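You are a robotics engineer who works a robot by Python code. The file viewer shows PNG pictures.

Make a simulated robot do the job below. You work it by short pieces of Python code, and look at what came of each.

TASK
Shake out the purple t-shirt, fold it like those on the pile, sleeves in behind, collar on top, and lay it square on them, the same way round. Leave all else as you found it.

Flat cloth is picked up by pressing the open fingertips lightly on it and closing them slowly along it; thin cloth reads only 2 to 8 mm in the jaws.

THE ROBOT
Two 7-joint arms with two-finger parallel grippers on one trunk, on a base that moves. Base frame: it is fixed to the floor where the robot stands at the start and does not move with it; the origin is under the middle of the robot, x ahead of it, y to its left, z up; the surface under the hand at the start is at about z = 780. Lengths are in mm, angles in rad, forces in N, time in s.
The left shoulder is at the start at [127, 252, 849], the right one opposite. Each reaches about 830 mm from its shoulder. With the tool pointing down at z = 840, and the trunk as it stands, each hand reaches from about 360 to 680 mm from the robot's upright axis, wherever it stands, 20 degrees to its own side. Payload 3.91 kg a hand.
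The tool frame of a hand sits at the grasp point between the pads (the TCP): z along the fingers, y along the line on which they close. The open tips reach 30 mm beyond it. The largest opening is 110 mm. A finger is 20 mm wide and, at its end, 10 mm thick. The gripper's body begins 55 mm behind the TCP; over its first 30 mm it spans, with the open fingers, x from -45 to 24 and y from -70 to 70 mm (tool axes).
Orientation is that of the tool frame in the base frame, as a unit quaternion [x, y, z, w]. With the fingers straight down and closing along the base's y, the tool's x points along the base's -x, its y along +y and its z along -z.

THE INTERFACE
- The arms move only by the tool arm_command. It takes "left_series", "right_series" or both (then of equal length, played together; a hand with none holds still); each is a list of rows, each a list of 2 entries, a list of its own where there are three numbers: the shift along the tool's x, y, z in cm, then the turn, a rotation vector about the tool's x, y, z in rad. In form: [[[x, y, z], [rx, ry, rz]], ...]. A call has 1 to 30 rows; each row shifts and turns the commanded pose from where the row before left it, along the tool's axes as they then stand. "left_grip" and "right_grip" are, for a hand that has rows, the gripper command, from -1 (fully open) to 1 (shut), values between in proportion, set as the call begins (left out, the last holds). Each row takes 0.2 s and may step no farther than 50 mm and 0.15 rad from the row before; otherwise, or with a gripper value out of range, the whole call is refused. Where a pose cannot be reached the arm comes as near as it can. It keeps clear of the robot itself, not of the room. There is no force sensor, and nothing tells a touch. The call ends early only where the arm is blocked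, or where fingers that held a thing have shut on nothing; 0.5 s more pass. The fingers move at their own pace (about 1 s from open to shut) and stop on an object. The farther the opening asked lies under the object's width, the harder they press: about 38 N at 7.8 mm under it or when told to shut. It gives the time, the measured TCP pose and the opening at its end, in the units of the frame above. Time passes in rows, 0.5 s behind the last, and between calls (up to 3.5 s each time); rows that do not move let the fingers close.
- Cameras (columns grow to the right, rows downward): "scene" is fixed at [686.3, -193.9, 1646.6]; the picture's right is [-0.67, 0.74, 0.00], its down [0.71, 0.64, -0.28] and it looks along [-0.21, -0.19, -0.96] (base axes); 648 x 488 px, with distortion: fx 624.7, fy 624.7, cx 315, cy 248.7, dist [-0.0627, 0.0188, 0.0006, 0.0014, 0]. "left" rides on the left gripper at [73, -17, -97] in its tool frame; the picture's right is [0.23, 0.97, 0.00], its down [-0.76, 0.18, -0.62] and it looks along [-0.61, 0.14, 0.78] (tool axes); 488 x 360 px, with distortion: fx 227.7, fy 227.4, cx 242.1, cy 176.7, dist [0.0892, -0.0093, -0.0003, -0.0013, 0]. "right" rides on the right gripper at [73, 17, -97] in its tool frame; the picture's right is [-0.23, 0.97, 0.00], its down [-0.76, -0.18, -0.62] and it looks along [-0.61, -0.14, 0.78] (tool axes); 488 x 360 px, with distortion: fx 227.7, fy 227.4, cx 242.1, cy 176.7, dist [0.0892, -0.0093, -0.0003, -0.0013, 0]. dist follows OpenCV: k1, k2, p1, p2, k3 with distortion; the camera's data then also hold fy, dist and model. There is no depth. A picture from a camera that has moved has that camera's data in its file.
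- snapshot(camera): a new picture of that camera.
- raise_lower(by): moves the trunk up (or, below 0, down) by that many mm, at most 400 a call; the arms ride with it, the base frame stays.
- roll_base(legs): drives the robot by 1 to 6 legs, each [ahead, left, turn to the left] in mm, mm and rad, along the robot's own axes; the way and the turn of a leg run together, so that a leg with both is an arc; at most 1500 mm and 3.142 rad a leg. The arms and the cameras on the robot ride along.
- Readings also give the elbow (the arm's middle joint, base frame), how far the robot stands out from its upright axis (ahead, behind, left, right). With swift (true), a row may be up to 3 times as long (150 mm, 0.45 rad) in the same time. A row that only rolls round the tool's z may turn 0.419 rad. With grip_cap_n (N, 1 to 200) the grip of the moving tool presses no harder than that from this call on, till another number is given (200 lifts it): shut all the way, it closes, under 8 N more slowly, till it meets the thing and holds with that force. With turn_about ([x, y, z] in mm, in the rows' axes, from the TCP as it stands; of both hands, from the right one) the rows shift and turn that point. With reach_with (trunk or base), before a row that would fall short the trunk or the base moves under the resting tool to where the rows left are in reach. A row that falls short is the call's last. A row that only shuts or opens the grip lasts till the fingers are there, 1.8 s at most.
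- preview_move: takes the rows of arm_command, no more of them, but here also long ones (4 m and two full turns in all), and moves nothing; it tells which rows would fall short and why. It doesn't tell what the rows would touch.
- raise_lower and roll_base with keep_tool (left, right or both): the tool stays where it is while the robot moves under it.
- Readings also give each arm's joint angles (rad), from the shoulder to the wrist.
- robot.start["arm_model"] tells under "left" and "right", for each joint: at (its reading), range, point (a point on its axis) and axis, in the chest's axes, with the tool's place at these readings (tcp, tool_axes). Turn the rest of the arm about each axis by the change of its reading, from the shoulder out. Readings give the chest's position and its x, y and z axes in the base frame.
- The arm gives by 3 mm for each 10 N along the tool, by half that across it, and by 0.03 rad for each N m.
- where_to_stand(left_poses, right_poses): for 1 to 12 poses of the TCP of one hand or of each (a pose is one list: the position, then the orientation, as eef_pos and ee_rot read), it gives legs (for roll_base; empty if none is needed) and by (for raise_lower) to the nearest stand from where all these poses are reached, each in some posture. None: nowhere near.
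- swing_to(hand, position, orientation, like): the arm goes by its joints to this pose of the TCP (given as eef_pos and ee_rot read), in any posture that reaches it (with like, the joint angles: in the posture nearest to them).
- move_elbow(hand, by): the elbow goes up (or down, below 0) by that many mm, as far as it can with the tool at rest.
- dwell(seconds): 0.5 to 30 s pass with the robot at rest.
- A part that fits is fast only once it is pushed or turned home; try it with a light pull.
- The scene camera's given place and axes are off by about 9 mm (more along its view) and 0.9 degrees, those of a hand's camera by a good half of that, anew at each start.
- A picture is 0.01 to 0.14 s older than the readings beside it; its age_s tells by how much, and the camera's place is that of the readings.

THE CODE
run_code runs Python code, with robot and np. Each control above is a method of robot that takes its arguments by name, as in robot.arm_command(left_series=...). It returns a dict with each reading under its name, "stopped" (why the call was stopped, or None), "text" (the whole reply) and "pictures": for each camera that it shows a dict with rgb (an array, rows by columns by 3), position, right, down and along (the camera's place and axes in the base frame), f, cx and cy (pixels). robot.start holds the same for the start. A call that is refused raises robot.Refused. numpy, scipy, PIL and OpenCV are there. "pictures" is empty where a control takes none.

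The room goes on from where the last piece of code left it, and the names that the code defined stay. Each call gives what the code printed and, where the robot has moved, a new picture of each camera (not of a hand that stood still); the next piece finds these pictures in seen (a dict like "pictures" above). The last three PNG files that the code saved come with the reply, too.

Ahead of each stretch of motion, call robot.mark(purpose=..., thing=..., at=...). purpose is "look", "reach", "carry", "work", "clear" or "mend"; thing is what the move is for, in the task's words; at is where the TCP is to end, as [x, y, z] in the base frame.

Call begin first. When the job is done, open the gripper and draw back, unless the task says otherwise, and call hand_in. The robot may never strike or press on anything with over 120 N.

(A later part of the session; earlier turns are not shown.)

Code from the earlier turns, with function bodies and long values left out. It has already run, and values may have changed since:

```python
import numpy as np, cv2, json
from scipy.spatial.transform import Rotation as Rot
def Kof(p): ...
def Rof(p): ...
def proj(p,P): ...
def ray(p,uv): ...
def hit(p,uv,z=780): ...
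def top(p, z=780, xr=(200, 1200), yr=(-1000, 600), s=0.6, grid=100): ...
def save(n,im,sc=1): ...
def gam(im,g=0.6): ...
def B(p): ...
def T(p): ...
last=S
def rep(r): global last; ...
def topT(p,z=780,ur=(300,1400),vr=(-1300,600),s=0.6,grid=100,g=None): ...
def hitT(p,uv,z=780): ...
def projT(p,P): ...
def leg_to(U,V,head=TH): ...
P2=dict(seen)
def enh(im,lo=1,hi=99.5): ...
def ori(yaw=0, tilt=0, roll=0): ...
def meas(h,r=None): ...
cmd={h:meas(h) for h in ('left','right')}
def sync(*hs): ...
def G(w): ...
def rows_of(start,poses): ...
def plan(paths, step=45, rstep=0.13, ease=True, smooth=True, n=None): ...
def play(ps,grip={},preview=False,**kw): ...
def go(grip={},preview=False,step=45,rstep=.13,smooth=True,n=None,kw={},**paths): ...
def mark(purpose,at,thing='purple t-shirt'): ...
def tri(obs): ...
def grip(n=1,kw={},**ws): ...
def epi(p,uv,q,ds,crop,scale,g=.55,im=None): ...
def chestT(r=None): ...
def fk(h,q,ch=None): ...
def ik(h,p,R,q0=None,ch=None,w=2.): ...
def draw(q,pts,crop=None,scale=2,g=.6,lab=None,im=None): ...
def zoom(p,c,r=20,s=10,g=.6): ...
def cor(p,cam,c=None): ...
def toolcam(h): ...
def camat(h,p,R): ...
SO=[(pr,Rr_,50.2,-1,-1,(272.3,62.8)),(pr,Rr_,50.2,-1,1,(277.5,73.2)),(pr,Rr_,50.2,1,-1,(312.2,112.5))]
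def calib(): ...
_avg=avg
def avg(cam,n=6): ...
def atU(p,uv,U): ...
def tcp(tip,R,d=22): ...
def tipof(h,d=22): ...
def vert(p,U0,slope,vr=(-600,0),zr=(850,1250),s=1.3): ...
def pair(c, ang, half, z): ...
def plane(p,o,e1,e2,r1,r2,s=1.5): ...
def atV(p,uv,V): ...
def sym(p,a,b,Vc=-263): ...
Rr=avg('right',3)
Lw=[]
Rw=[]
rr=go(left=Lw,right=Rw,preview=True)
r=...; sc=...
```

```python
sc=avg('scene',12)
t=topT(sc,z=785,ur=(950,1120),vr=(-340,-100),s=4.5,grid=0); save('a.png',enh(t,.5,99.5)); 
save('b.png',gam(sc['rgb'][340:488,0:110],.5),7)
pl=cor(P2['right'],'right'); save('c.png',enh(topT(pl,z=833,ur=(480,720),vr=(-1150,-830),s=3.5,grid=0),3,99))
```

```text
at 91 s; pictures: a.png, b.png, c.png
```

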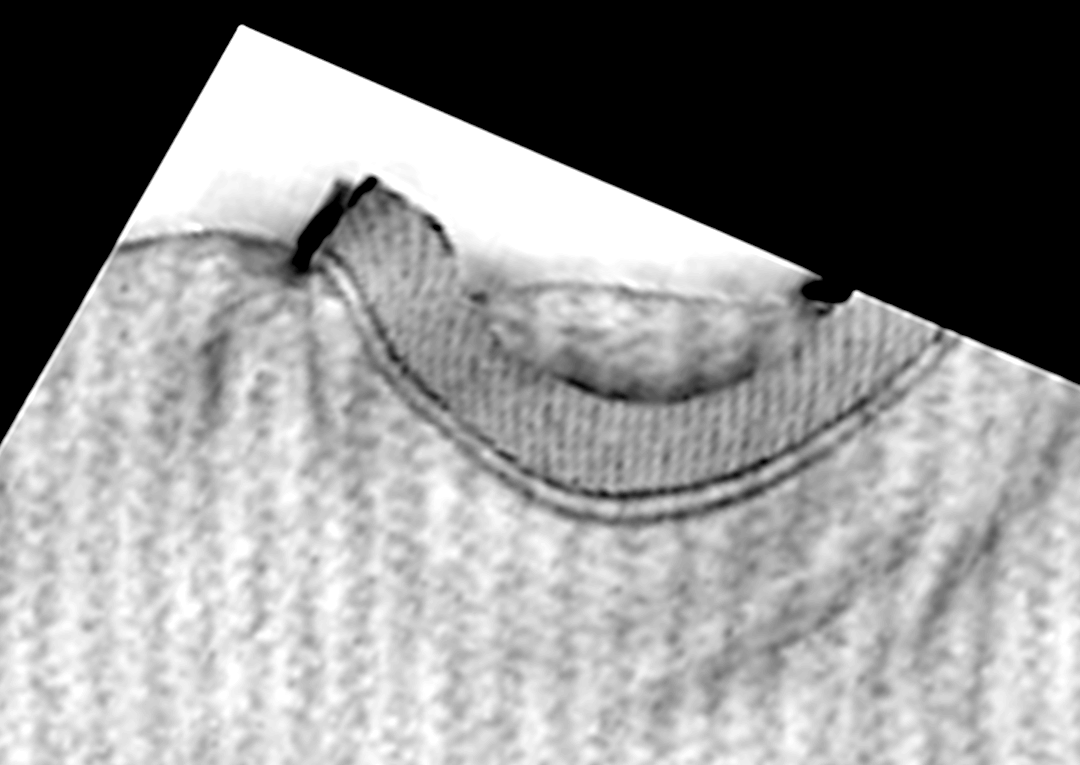

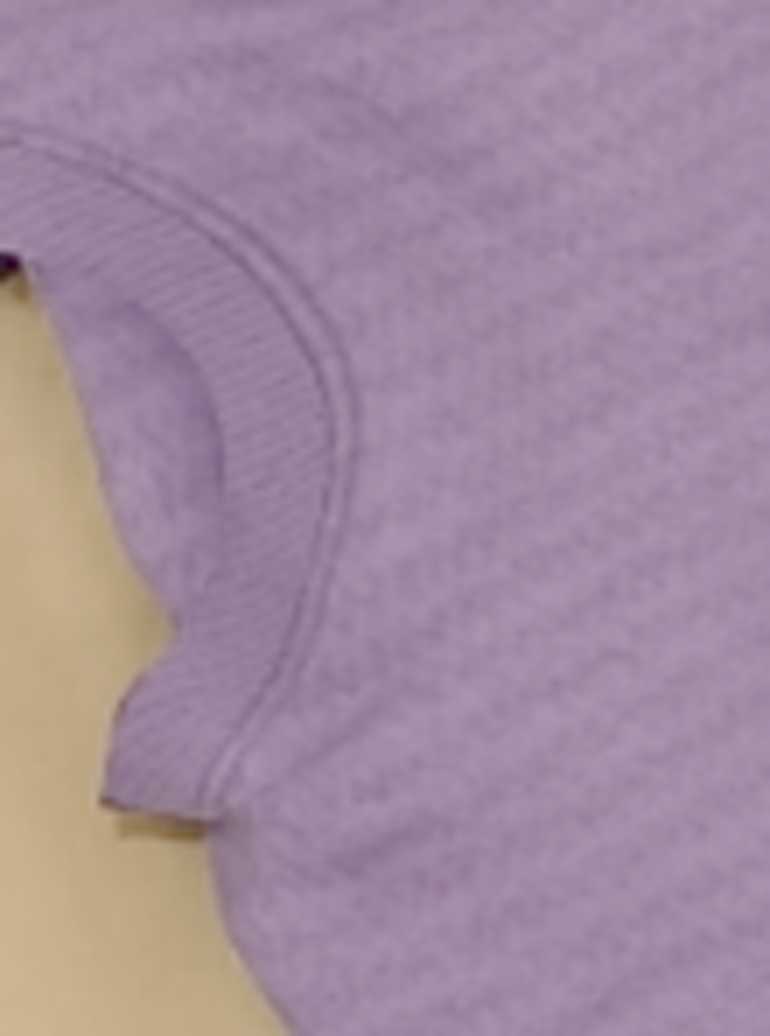

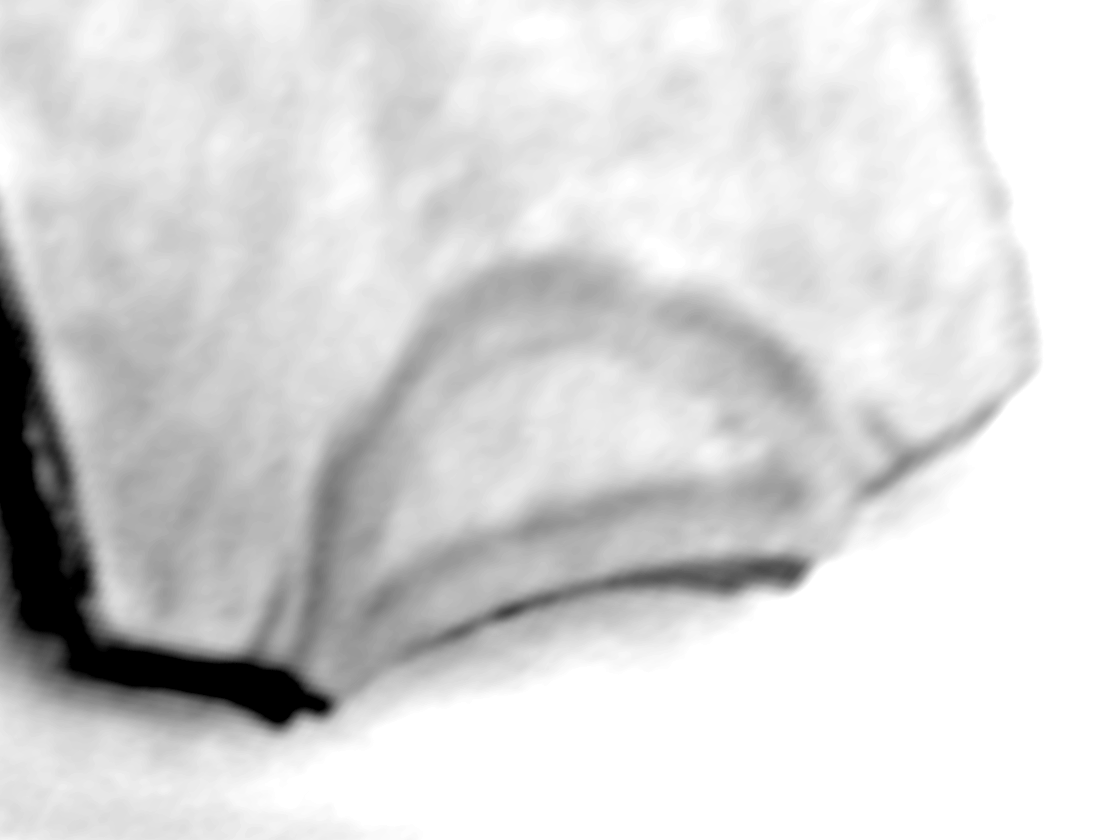

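```python
Lw=[];Rw=[]
for U,V,z,t in ((410,-252,825,42),(375,-250,812,42)):
    l,q=pair([U,V],0,206,z)
    Lw.append(tcp(l,ori(-8,t,0))); Rw.append(tcp(q,ori(8,t,-90)))
rr=go(left=Lw,right=Rw,preview=True)
if 'every row' in rr['text']:
    mark('work',Rw[-1][0])
    r=go(left=Lw,right=Rw,step=25,rstep=.11)
    sc=avg('scene',8); save('a.png',topT(sc,z=785,ur=(330,1150),vr=(-750,200),s=1.2,g=.6))
    save('b.png',enh(topT(sc,z=785,ur=(880,1100),vr=(-420,-60),s=3.2,grid=0),.5,99.5))
```

```text
every row is in reach
t 92.7 stopped: None
left T [359.  -42.2 830.1] w 4.0 q [0.611, 0.991, -1.41, 2.201, -0.138, -1.105, 1.431] elbowT [ 136.  251. 1072.]
right T [ 359.3 -457.9  828.6] w 2.5 q [0.614, 0.906, -1.41, 2.185, -0.14, -1.166, -0.164] elbowT [ 142. -759. 1053.]
base [-46.7, -264.6, -0.29] T [  30. -267.    0.] out [360.0, 280.0, 580.0, 560.0] chest [-57.3, -256.8, 1258.0] [0.947, -0.2849, -0.1485] travel [-508.0, 7.0]
left meas-cmd [-1.5 -0.2  1.8] ang 0.002
right meas-cmd [-1.1  0.2  0.3] ang 0.003
at 93 s; pictures: scene, right, left, a.png, b.png
```

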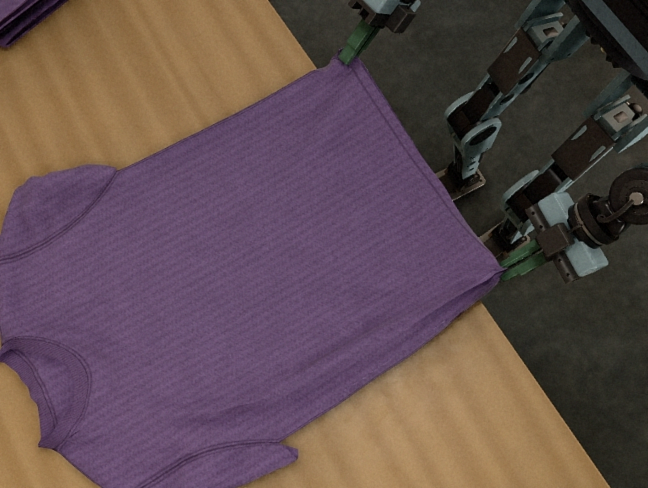

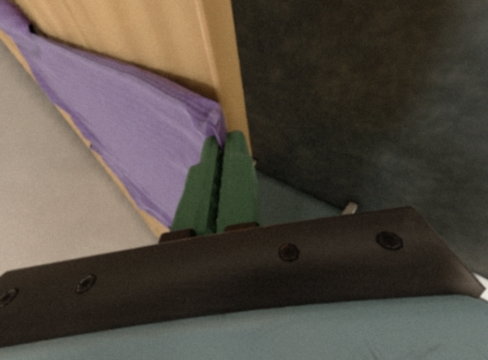

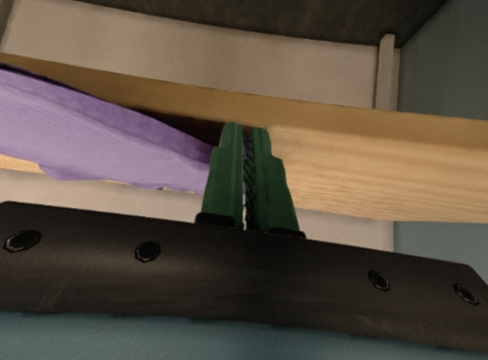

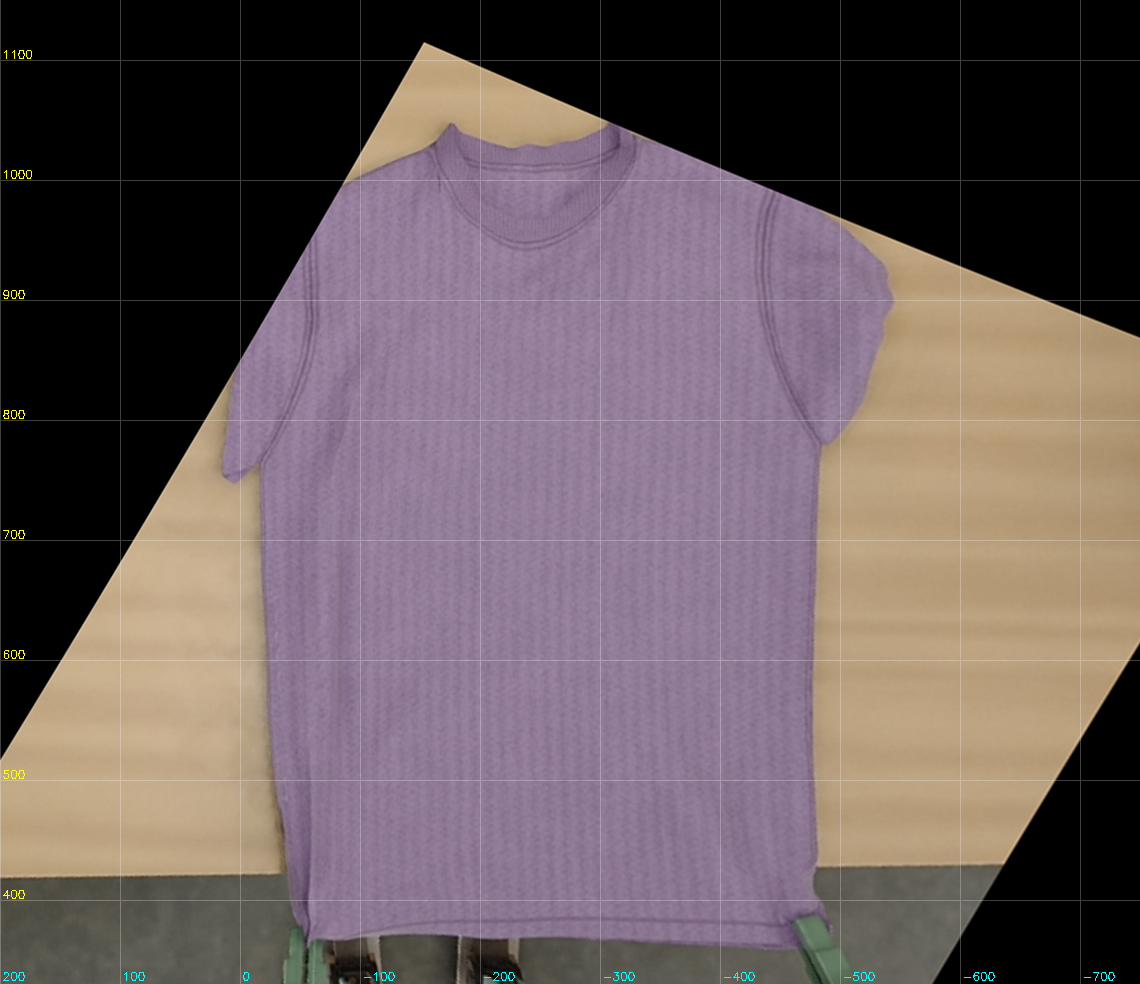

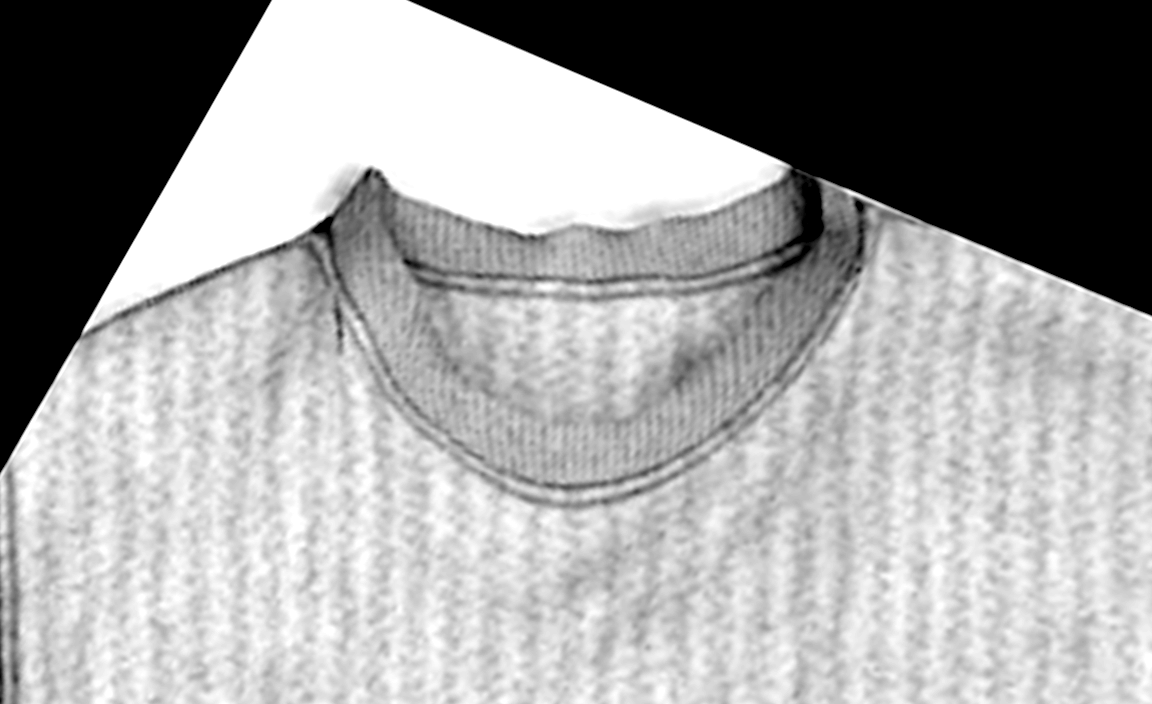

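```python
SC_up=sc
s_raw=_avg('scene',6)
ims=[]
for h in ('left','right'):
    p,R=meas(h); w=last[h+'_width']
    pts=[p+R.apply([sx*9.7,sy*(w/2+1.7),29.5]) for sx in (-1,1) for sy in (-1,1)]+[p+R.apply([sx*9.7,sy*(w/2+11),29.5]) for sx in (-1,1) for sy in (-1,1)]
    c=projT(sc,p+R.apply([0,0,10])); print(h,np.round(projT(sc,np.array(pts)),1).tolist())
    im=zoom(sc,c,30,9,.5)
    for X in pts:
        u=(projT(sc,X)+.5-[int(c[0]-30),int(c[1]-30)])*9; cv2.circle(im,(int(u[0]),int(u[1])),3,(0,255,255),-1)
    ims.append(im)
save('a.png',np.hstack(ims))
L=avg('left',4); save('b.png',draw(L,[[U,V,z] for U in (415,) for V in (-150,-100,0,50,100,150) for z in (780,750)],None,2.2,.55))
```

```text
left [[501.7, 274.8], [504.2, 279.6], [508.1, 273.2], [510.5, 277.9], [498.7, 268.8], [507.3, 285.6], [505.1, 267.4], [513.6, 283.8]]
right [[354.5, 62.9], [356.5, 62.9], [346.6, 54.6], [348.6, 54.6], [351.3, 63.0], [359.6, 62.7], [343.3, 54.7], [351.7, 54.5]]
at 93 s; pictures: a.png, b.png
```

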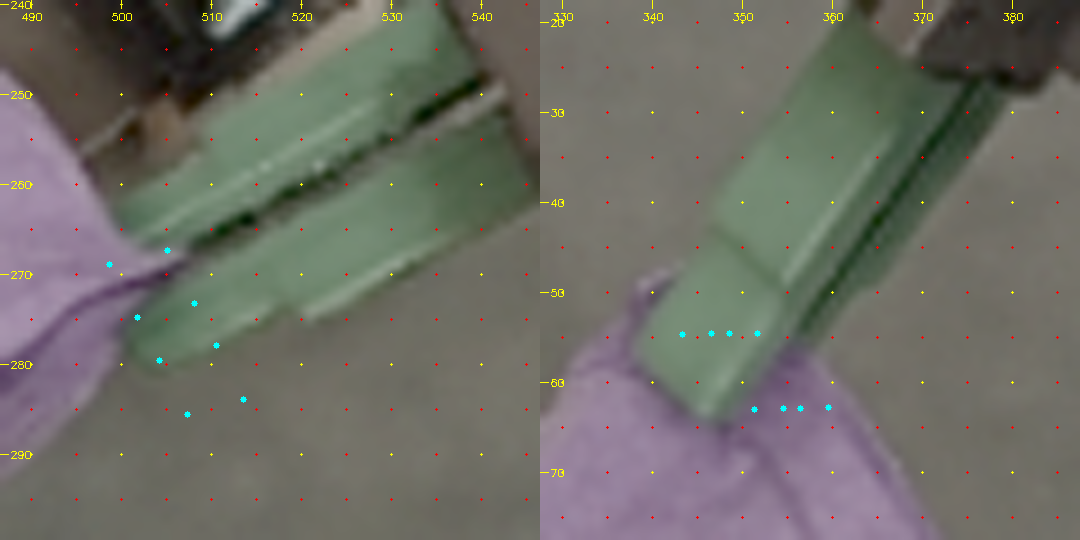

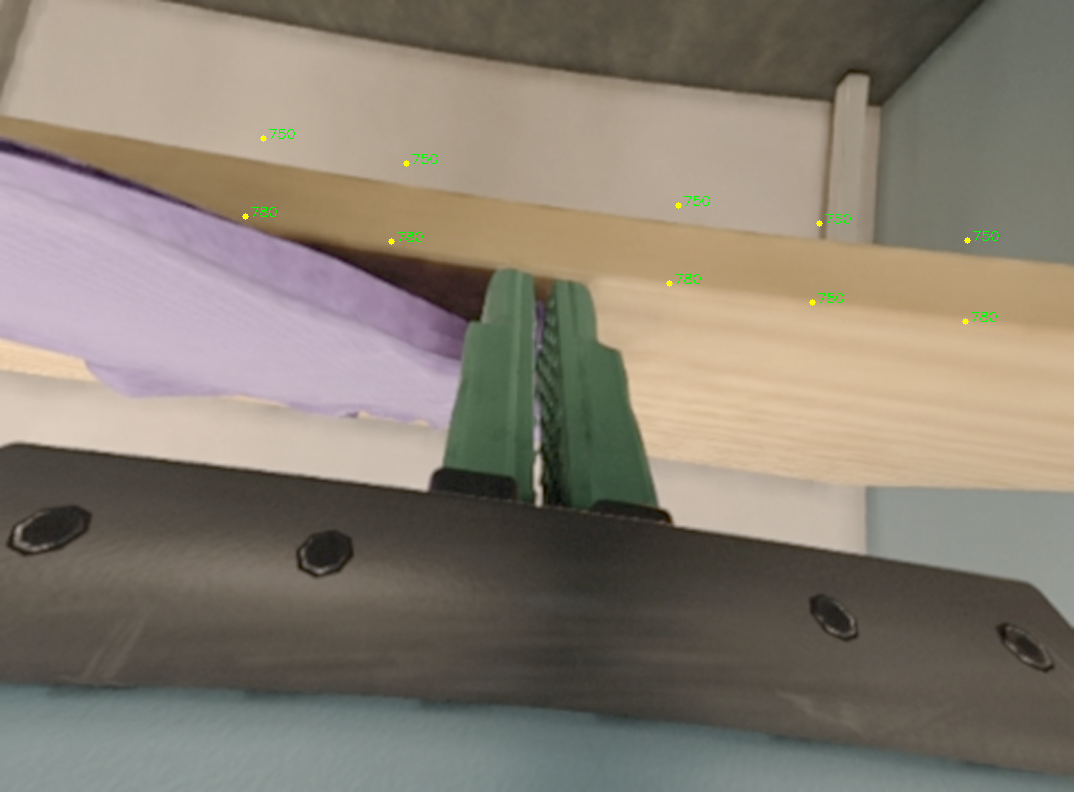

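```python
pl_,Rl_=meas('left'); pr_,Rq_=meas('right')
SO+=[(pl_,Rl_,-3.4,1,-1,(500.5,271.5)),(pr_,Rq_,21,-1,1,(338,57.5)),(pr_,Rq_,21,-1,-1,(346.5,65))]
print(np.round(projT(sc,pr_+Rq_.apply([9.7,-12.2,29.5])),1))
calib()
sc=cor(s_raw,'scene'); print(hitT(sc,[[270,0],[440,238],[607,487]]))
def chest_at(U,V,hd=0,z=1257):
    x=np.interp(z,[863,1000,1060,1164,1257],[112,88,73,41,-11]); pt=np.radians(np.interp(z,[863,1060,1164,1257],[43.9,33,25,8.9]))
    Rz=Rot.from_euler('z',hd,degrees=True); return np.array([U,V,z])+Rz.apply([x,0,0]), (Rz*Rot.from_euler('y',pt)).as_matrix()
def chk(h,p,R,ch,q0=None):
    best=None
    for q in ([q0] if q0 is not None else [])+[last[h+'_joint angles'],[1,.3,-.9,2,0,-1.3,0],[1.2,.6,-1.2,1.5,.5,-1,0]]:
        s=ik(h,np.array(p,float),R,q,ch,w=1.)
        if best is None or s[1]+300*s[2]<best[1]+300*best[2]-.5: best=s
    q,e,ea=best; pts=fk(h,q,ch)[2]; print(h,np.round(p),np.round(q,2),'err',round(e,1),round(ea,2),'elbow',np.round(pts[3]),'wrist',np.round(pts[5])); return q
for U,V in ((-40,-400),(-20,-430)):
    ch=chest_at(U,V)
    for ro in (90,-90): chk('left',[378,-460,790],ori(-20,65,ro),ch)
ch=chest_at(-40,-100)
for ro in (90,-90): chk('right',[378,-40,790],ori(20,65,ro),ch)
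```

```text
[343.4  54.7]
scene [-0.31 -0.11  0.02] [-10.1  -3.5  -8.8]
left [ 0.16  0.11 -0.41] [-0.8  2.2  6.4]
right [-0.21 -0.07 -0.14] [ 9.6 -0.5  0.5]
[ 1.7427799   9.71217231 29.68920936] [[ 841. -783.  787.]
 [ 662. -100.  794.]
 [ 663.  -60.  795.]
 [ 645. -221. 1254.]
 [ 413.  530.  781.]] [-0.4  0.2  0.1 -0.1  0.2  0.5 -0.2 -0.6  0.  -0.4  0.6  0.3  0.2  0.1
  0.3 -0.2  0.1 -0.1 -0.3  0.3 -0.5  0.1 -0.1 -0.1  0.9  0.1 -0.5  0.
 -0.9 -0.3 -0.4 -0.3 -0.2  0.   0.1  1.2  0.8 -0.8  0.6 -0.5 -0.2  0.3
  0.  -0.6 -0.2 -0.1  0.3  0.3  0.2 -0.3 -0.1  0.4  0.3 -0.  -0.   0.1
 -0.1 -0.2  0.2  0.1  0.  -0.3  0.1 -0.1  0.1  0.2 -0.2  0. ]
[[ 419.27802978 -636.56924764  780.        ]
 [ 415.7949273  -140.94499143  780.        ]
 [ 421.65408358  264.36777355  780.        ]]
left [ 378 -460  790] [ 0.99  0.13 -1.94  1.43 -0.45 -1.14  0.32] err 0.0 0.0 elbow [ 210. -133. 1023.] wrist [ 216. -401.  870.]
left [ 378 -460  790] [ 0.38  0.09 -1.08  1.43 -0.79 -0.74  2.8 ] err 0.0 0.0 elbow [  58. -144.  932.] wrist [ 216. -401.  870.]
left [ 378 -460  790] [ 0.97  0.22 -1.95  1.55 -0.5  -1.18  0.32] err 0.0 0.0 elbow [ 222. -131. 1020.] wrist [ 216. -401.  870.]
left [ 378 -460  790] [ 0.31  0.18 -1.06  1.55 -0.79 -0.74  2.77] err 0.0 0.0 elbow [  54. -145.  928.] wrist [ 216. -401.  870.]
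right [378 -40 790] [-0.02 -0.38 -0.34  1.43 -0.5  -0.27  1.65] err 0.0 0.0 elbow [ -57. -219.  949.] wrist [216. -99. 870.]
right [378 -40 790] [ 0.7   0.18 -1.53  1.43 -0.64 -0.97  0.01] err 0.0 0.0 elbow [ 142. -382.  970.] wrist [216. -99. 870.]
at 93 s; pictures: none, as the robot has not moved
```

```python
mark('clear',cmd['right'][0]+[-45,0,0])
ps={h:[cmd[h],cmd[h],(cmd[h][0]+[-12,0,3],cmd[h][1]),(cmd[h][0]+[-32,0,10],cmd[h][1]),(cmd[h][0]+[-42,0,14],cmd[h][1])] for h in ('left','right')}
r=play(ps,grip={'left':50,'right':50})
mark('reach',[330,-450,800])
r=robot.roll_base(legs=[leg_to(-30,-410)]); rep(r); sync()
sc=avg('scene',4); save('a.png',topT(sc,z=780,ur=(300,700),vr=(-650,100),s=1.5,g=.55))
```

```text
t 95.3 stopped: None
left T [317.8 -41.3 843.5] w 49.9 q [0.56, 1.044, -1.449, 2.328, -0.227, -1.182, 1.475] elbowT [ 121.  262. 1078.]
right T [ 318.3 -458.3  842.5] w 50.2 q [0.55, 0.953, -1.428, 2.313, -0.215, -1.243, -0.141] elbowT [ 123. -768. 1055.]
base [-46.7, -264.6, -0.29] T [  30. -267.    0.] out [340.0, 280.0, 590.0, 570.0] chest [-56.2, -256.9, 1257.0] [0.9462, -0.2847, -0.1538] travel [-508.0, 7.0]
left meas-cmd [-0.6  0.6  1.2] ang 0.002
right meas-cmd [-0.2 -0.2  0.2] ang 0.005
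t 97.4 stopped: None
left T [ 256.1 -182.1  843.4] w 49.9 q [0.56, 1.044, -1.449, 2.328, -0.227, -1.183, 1.473] elbowT [  59.  122. 1078.]
right T [ 256.5 -598.4  843. ] w 50.2 q [0.548, 0.953, -1.428, 2.313, -0.215, -1.244, -0.141] elbowT [  62. -910. 1055.]
base [-147.9, -376.0, -0.29] T [ -35. -403.    0.] out [340.0, 280.0, 590.0, 570.0] chest [-154.9, -373.6, 1257.0] [0.9461, -0.2848, -0.154] travel [-507.0, 7.0]
at 97 s; pictures: scene, right, left, a.png
```

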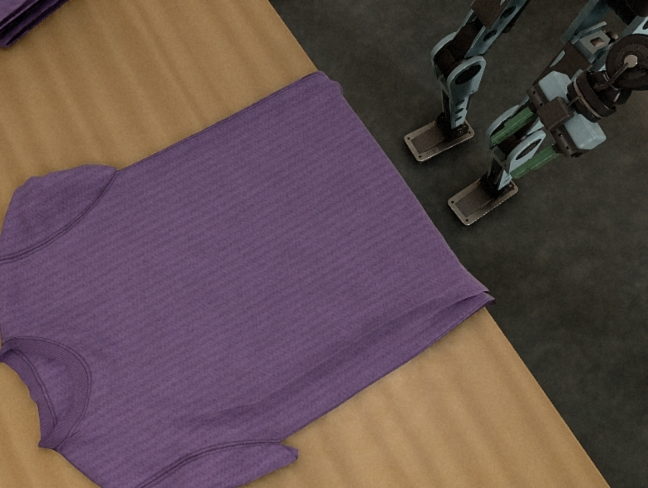

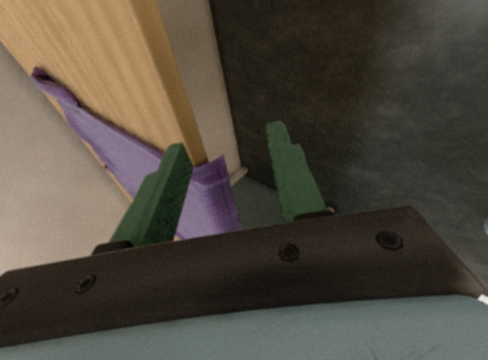

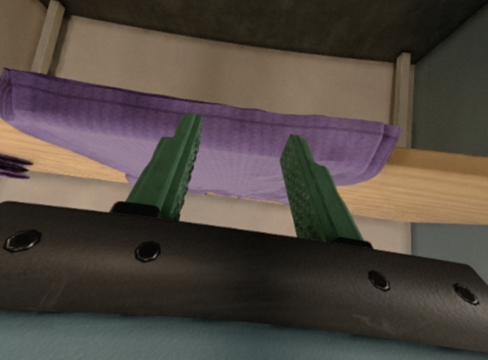

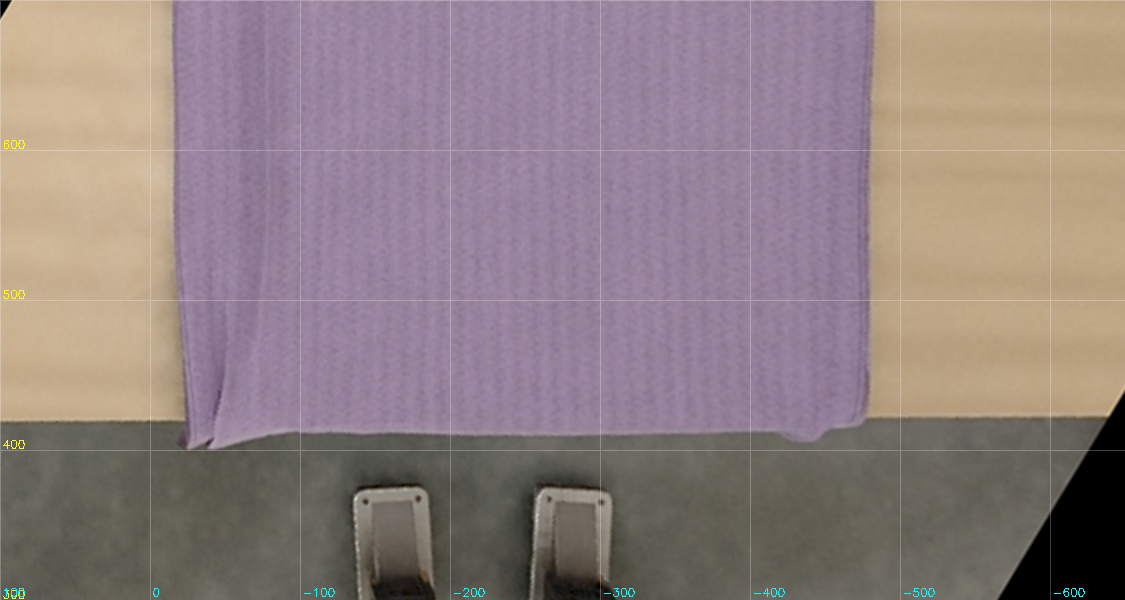

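```python
L=avg('left',5); Rr=avg('right',5)
save('a.png',np.vstack([np.hstack([zoom(L,(25,85),28,8,.5),zoom(L,(388,140),28,8,.5)]),np.hstack([zoom(Rr,(212,172),28,8,.5),zoom(sc,(482,298),28,8,.5)])]))
print('B',tri([(L,(3,69)),(Rr,(223,156))])); print('A',tri([(L,(401,126)),(sc,(493,301))]))
print([atU(L,uv,410) for uv in ((3,69),(100,86),(240,108),(350,119),(401,126))])
```

```text
B (array([ 403.18958503, -469.79043566,  734.47730311]), [array([-2.5, -6.5]), array([-4. ,  1.6])])
A (array([388.38289896, -20.27540484, 742.39318071]), [array([-5. , -0.2]), array([2.8, 1.3])])
[array([ 410. , -472.7,  738.2]), array([ 410. , -367.4,  737.5]), array([ 410. , -197.3,  735.7]), array([410. , -60.7, 730. ]), array([ 4.100e+02, -3.000e-01,  7.308e+02])]
at 97 s; pictures: a.png
```

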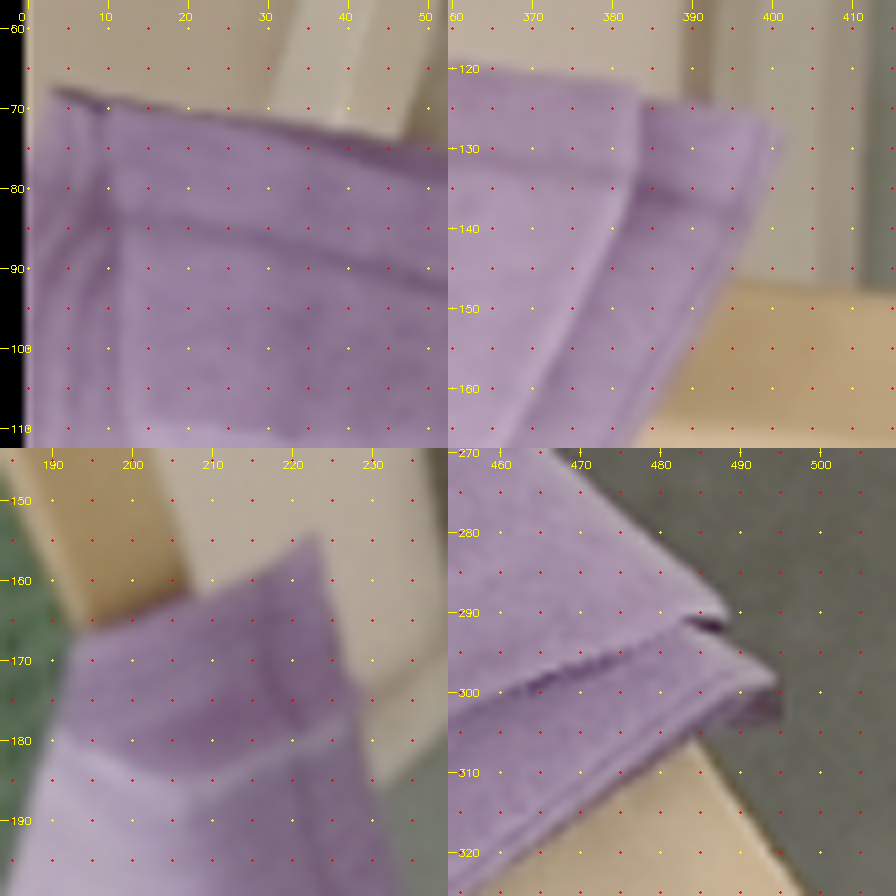

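```python
Rg=ori(-12,88,90)
Lw=[([290,-320,810],ori(-12,65,45)),tcp([385,-455,768],Rg,30)]
rr=go(left=Lw+[tcp([437,-463,768],Rg,30)],preview=True)
if 'every row' in rr['text']:
    mark('reach',tcp([437,-463,768],Rg,30)[0])
    r=go(left=Lw,grip={'left':76},step=40)
    L=avg('left',3); Rr=avg('right',3)
    save('a.png',np.hstack([gam(L['rgb'][20:240,100:400],.55),gam(Rr['rgb'][60:280,100:400],.55)]),2.5)
```

```text
every row is in reach
t 100.8 stopped: None
left T [ 355.2 -449.2  768.9] w 76.0 q [0.709, 0.037, -1.883, 1.098, -1.04, -1.36, 0.595] elbowT [ 146. -168.  966.]
right T [ 256.1 -598.9  842.8] w 50.2 q [0.548, 0.953, -1.428, 2.313, -0.215, -1.244, -0.141] elbowT [  62. -910. 1056.]
base [-148.2, -376.3, -0.29] T [ -35. -403.    0.] out [420.0, 280.0, 320.0, 570.0] chest [-155.9, -374.2, 1257.1] [0.9464, -0.2848, -0.1524] travel [-507.0, 7.0]
left meas-cmd [-0.5 -0.4 -0.1] ang 0.005
at 101 s; pictures: scene, left, a.png
```

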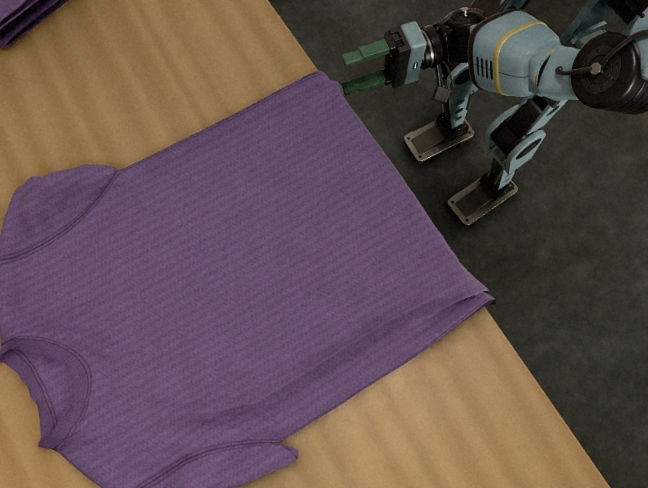

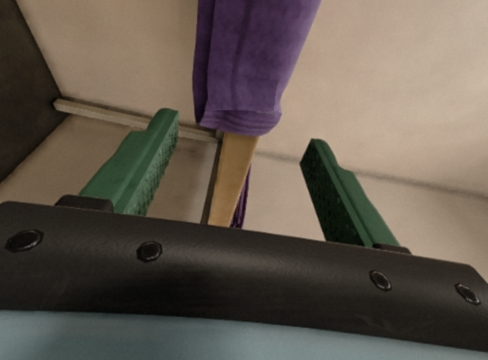

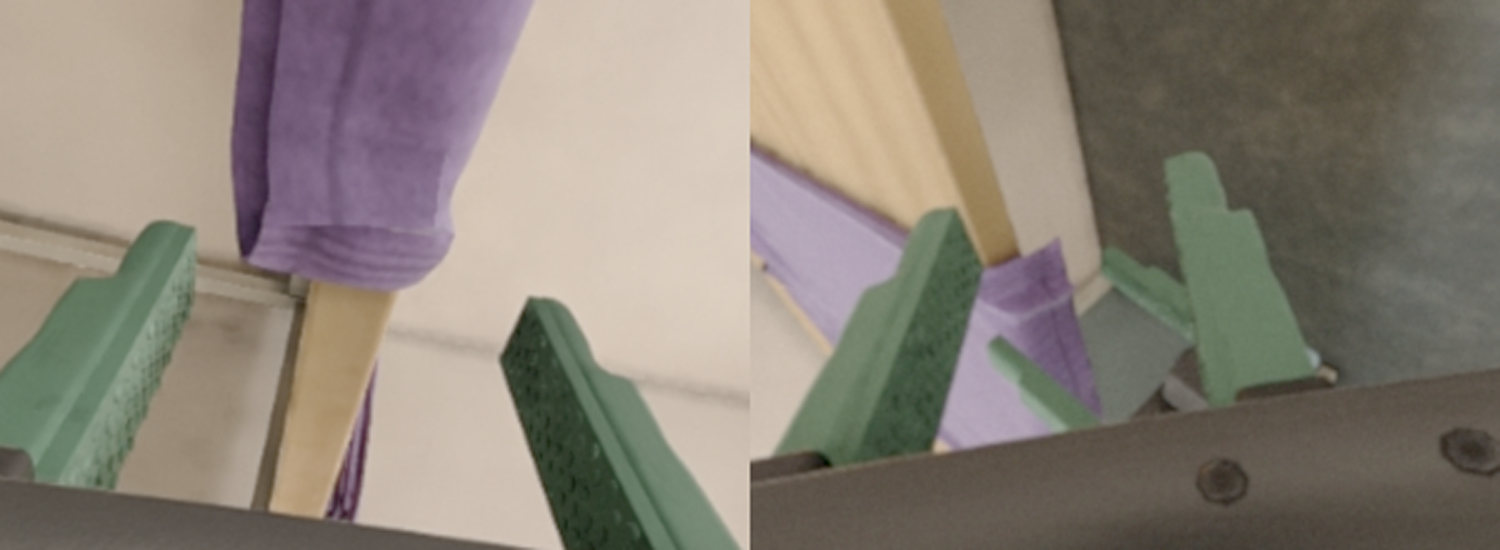

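```python
print('corner',tri([(L,(197.5,123.5)),(Rr,(223,155))])); print('ridge',tri([(L,(207,110)),(Rr,(228.5,178))]))
print('lower pad tip',tri([(L,(178,111)),(Rr,(241,168))]))
p,R=meas('left'); print(p+R.apply([9.7,-39.7,29.7]))
print([atU(L,uv,U) for uv in ((194,100),(193,80)) for U in (412,420)])
```

```text
corner (array([ 402.60148402, -469.93008594,  732.53622439]), [array([-7.4,  2.2]), array([-2.9,  2.1])])
ridge (array([ 384.24357339, -442.15931001,  742.92572117]), [array([-3.6,  0.9]), array([-1.1,  0.9])])
lower pad tip (array([ 379.96911442, -446.98552659,  723.75256295]), [array([-12.2,   3.7]), array([-3.7,  2.4])])
[ 385.05559504 -445.46046263  728.31064259]
[array([ 412. , -455.7,  732.8]), array([ 420. , -461.2,  731.4]), array([ 412. , -442.1,  731.7]), array([ 420. , -446.7,  730.2])]
at 101 s; pictures: none, as the robot has not moved
```

```python
def padpose(U,V,zp,R,w=76): return tcp([U,V,zp+w/2+1.7],R,30)
Lw=[padpose(410,-458,724.5,Rg),padpose(438,-463,724.5,Rg),padpose(440,-463,736,Rg),padpose(428,-463,742,Rg),padpose(411,-463,747,Rg),padpose(402,-463,757,Rg)]
r=go(left=Lw,step=10)
L=avg('left',3); Rr=avg('right',3)
save('a.png',np.hstack([gam(L['rgb'][20:240,100:400],.55),gam(Rr['rgb'][60:280,100:400],.55)]),2.5)
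```

```text
t 103.8 stopped: None
left T [ 372.  -457.1  797.7] w 76.0 q [0.764, 0.058, -1.855, 1.199, -0.995, -1.353, 0.515] elbowT [ 163. -162.  975.]
right T [ 256.1 -599.   842.8] w 50.2 q [0.55, 0.953, -1.428, 2.314, -0.215, -1.246, -0.141] elbowT [  62. -910. 1055.]
base [-148.1, -376.3, -0.29] T [ -35. -403.    0.] out [440.0, 280.0, 320.0, 570.0] chest [-155.4, -374.4, 1256.8] [0.9459, -0.2846, -0.1556] travel [-507.0, 7.0]
left meas-cmd [-0.6 -0.3 -0. ] ang 0.002
at 105 s; pictures: scene, left, a.png
```

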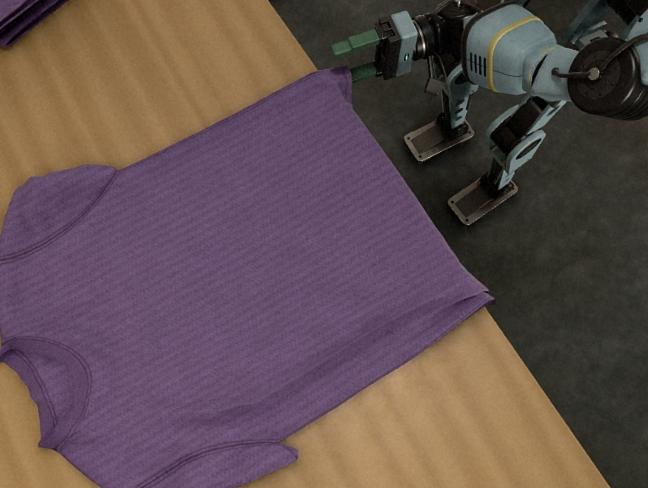

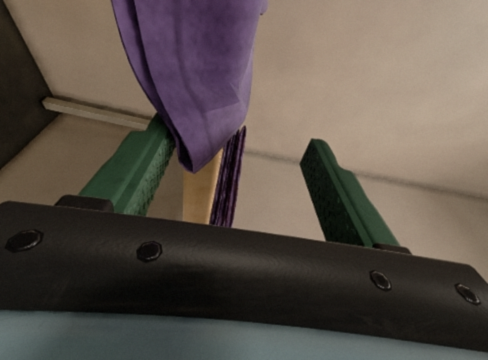

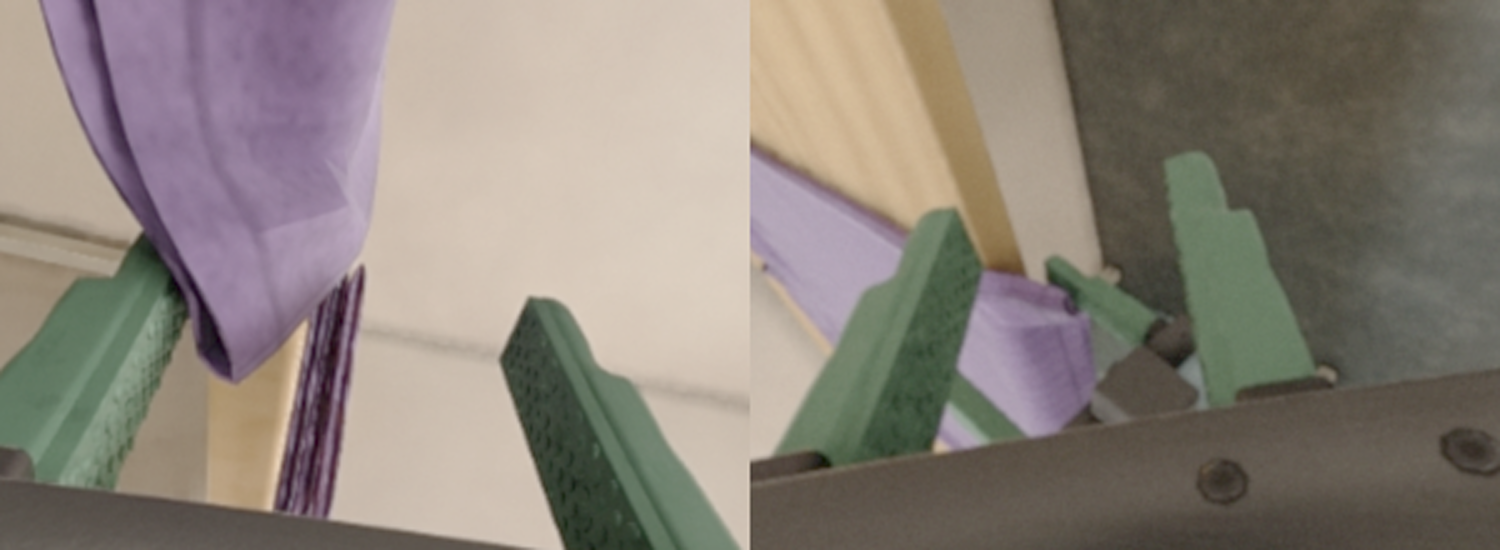

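```python
p=tcp([401,-464,781],Rg,30)
ps={'left':[(cmd['left'][0]+(p[0]-cmd['left'][0])*a,Rg) for a in (.4,.8,1,1)]}
r=play(ps,grip={'left':0})
```

```text
t 105.4 stopped: None
left T [ 371.7 -458.2  782.1] w 2.8 q [0.744, 0.026, -1.861, 1.11, -1.016, -1.335, 0.567] elbowT [ 155. -172.  971.]
right T [ 256.1 -598.9  842.8] w 50.2 q [0.55, 0.953, -1.428, 2.316, -0.215, -1.246, -0.141] elbowT [  62. -910. 1055.]
base [-148.1, -376.3, -0.29] T [ -35. -403.    0.] out [430.0, 280.0, 320.0, 570.0] chest [-155.4, -374.5, 1256.8] [0.9459, -0.2846, -0.1556] travel [-507.0, 7.0]
left meas-cmd [ 0.1 -0.4  0.1] ang 0.004
at 105 s; pictures: scene, left
```

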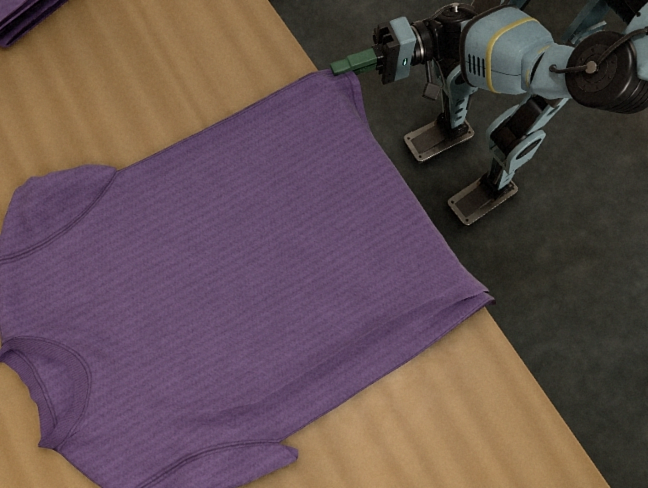

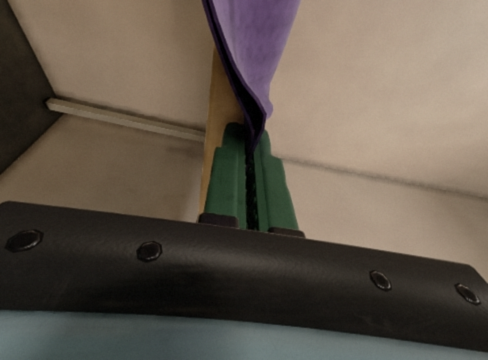

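```python
Lw=[tcp([410,-466,850],ori(-12,82,70)),tcp([490,-480,1020],ori(-15,65,10))]
rr=go(left=Lw,preview=True)
if 'every row' in rr['text']:
    mark('work',[470,-170,1030])
    r=go(left=Lw,step=40,rstep=.14)
    r=robot.roll_base(legs=[leg_to(-35,-95)]); rep(r); sync()
    sc=avg('scene',3); save('a.png',topT(sc,z=780,ur=(300,700),vr=(-650,100),s=1.5,g=.55))
```

```text
every row is in reach
t 108.7 stopped: None
left T [ 470.1 -476.2 1029.9] w 2.8 q [0.88, 0.077, -1.114, 1.766, -0.213, -1.309, 0.805] elbowT [ 209. -154. 1013.]
right T [ 256.1 -598.9  842.7] w 50.2 q [0.548, 0.953, -1.428, 2.313, -0.215, -1.244, -0.141] elbowT [  62. -910. 1055.]
base [-148.1, -376.3, -0.29] T [ -35. -403.    0.] out [540.0, 280.0, 320.0, 570.0] chest [-155.8, -374.3, 1257.2] [0.9463, -0.2847, -0.1533] travel [-507.0, 7.0]
left meas-cmd [-0.6 -1.4  0.6] ang 0.005
t 112.1 stopped: None
left T [ 470.9 -174.3 1029.3] w 2.8 q [0.878, 0.079, -1.115, 1.766, -0.216, -1.307, 0.805] elbowT [ 210.  149. 1013.]
right T [ 257.5 -297.5  842.6] w 50.2 q [0.548, 0.953, -1.428, 2.313, -0.215, -1.244, -0.141] elbowT [  63. -607. 1055.]
base [-59.3, -86.4, -0.294] T [ -32. -100.    0.] out [540.0, 280.0, 320.0, 570.0] chest [-68.9, -85.9, 1257.0] [0.9463, -0.2847, -0.1533] travel [-507.0, 7.0]
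at 113 s; pictures: scene, right, left, a.png
```

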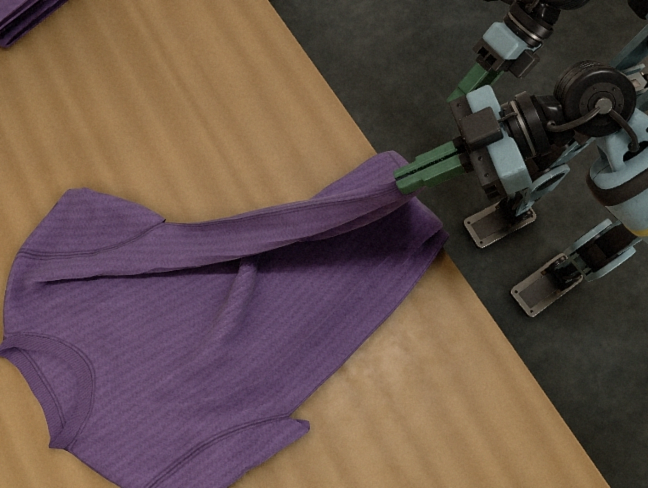

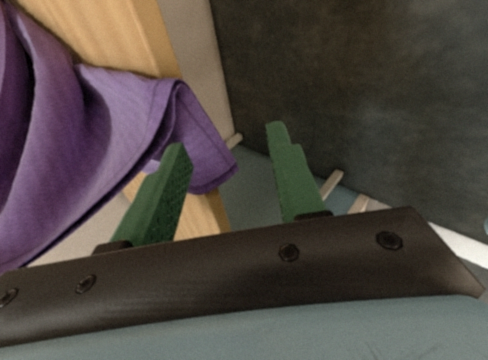

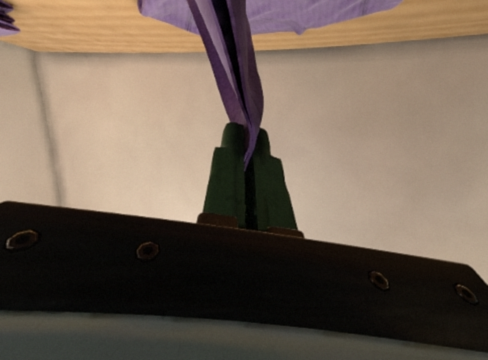

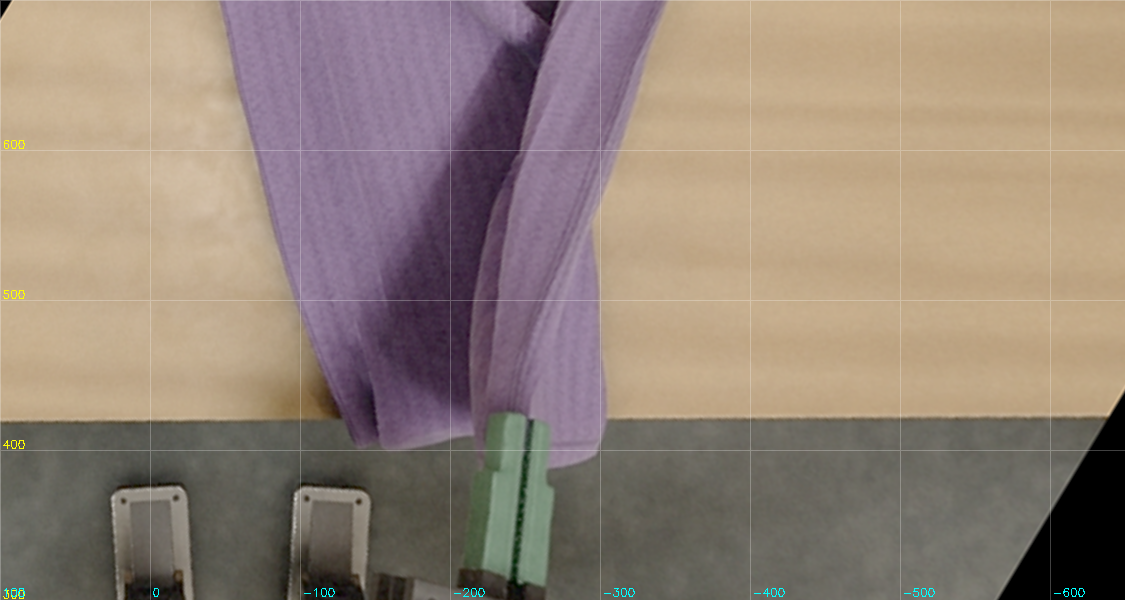

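```python
Rr=avg('right',5); sc=avg('scene',5)
save('a.png',np.hstack([zoom(Rr,(205,150),60,5,.5),zoom(sc,(425,220),60,5,.45)]))
print(tri([(Rr,(238,170)),(sc,(448,239))]))
print([atU(Rr,uv,U) for uv in ((238,170),(225,145),(200,192)) for U in (390,405)])
```

```text
(array([ 384.22678006, -142.21905305,  719.94214093]), [array([-0.3, -0.5]), array([0.6, 0.1])])
[array([ 390. , -133.9,  714.4]), array([ 405. , -116.2,  701.2]), array([ 390. , -193.3,  729.4]), array([ 405. , -179.9,  717.3]), array([ 390. , -152. ,  791.3]), array([ 405. , -135.6,  783.6])]
at 115 s; pictures: a.png
```

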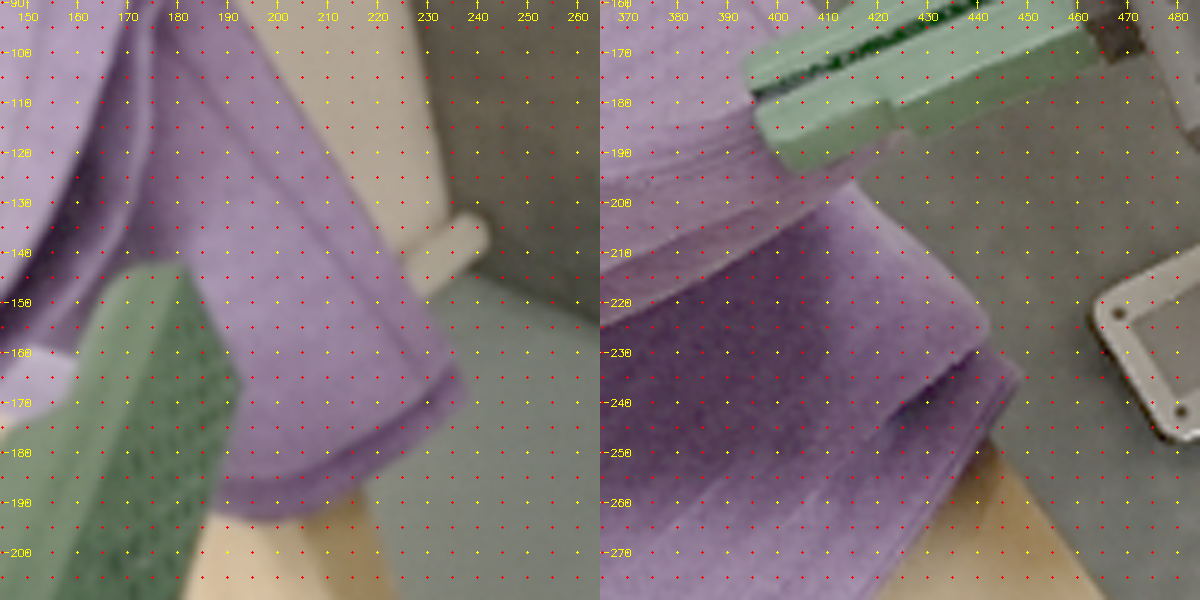

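```python
Rh=ori(10,88,-90)
Rw=[tcp([320,-210,780],ori(10,72,-90),30),padpose(365,-162,704,Rh,100)]
rr=go(right=Rw+[padpose(416,-154,704,Rh,100)],preview=True)
if 'every row' in rr['text']:
    mark('reach',padpose(416,-154,704,Rh,100)[0])
    r=go(right=Rw,grip={'right':100},step=35)
    R2=avg('right',3)
    save('a.png',gam(R2['rgb'][0:240,80:400],.55),3.5)
```

```text
every row is in reach
t 117.2 stopped: None
left T [ 471.1 -173.7 1029.5] w 2.8 q [0.878, 0.079, -1.115, 1.766, -0.215, -1.306, 0.806] elbowT [ 210.  150. 1013.]
right T [ 335.2 -165.9  757.1] w 99.8 q [0.454, 0.34, -1.515, 1.318, -1.407, -1.185, 0.579] elbowT [  74. -436.  946.]
base [-59.2, -86.1, -0.294] T [-32. -99.   0.] out [540.0, 280.0, 320.0, 400.0] chest [-69.2, -84.8, 1257.5] [0.9465, -0.2848, -0.152] travel [-507.0, 7.0]
right meas-cmd [-0.2  1.3  0.4] ang 0.007
at 117 s; pictures: scene, right, a.png
```

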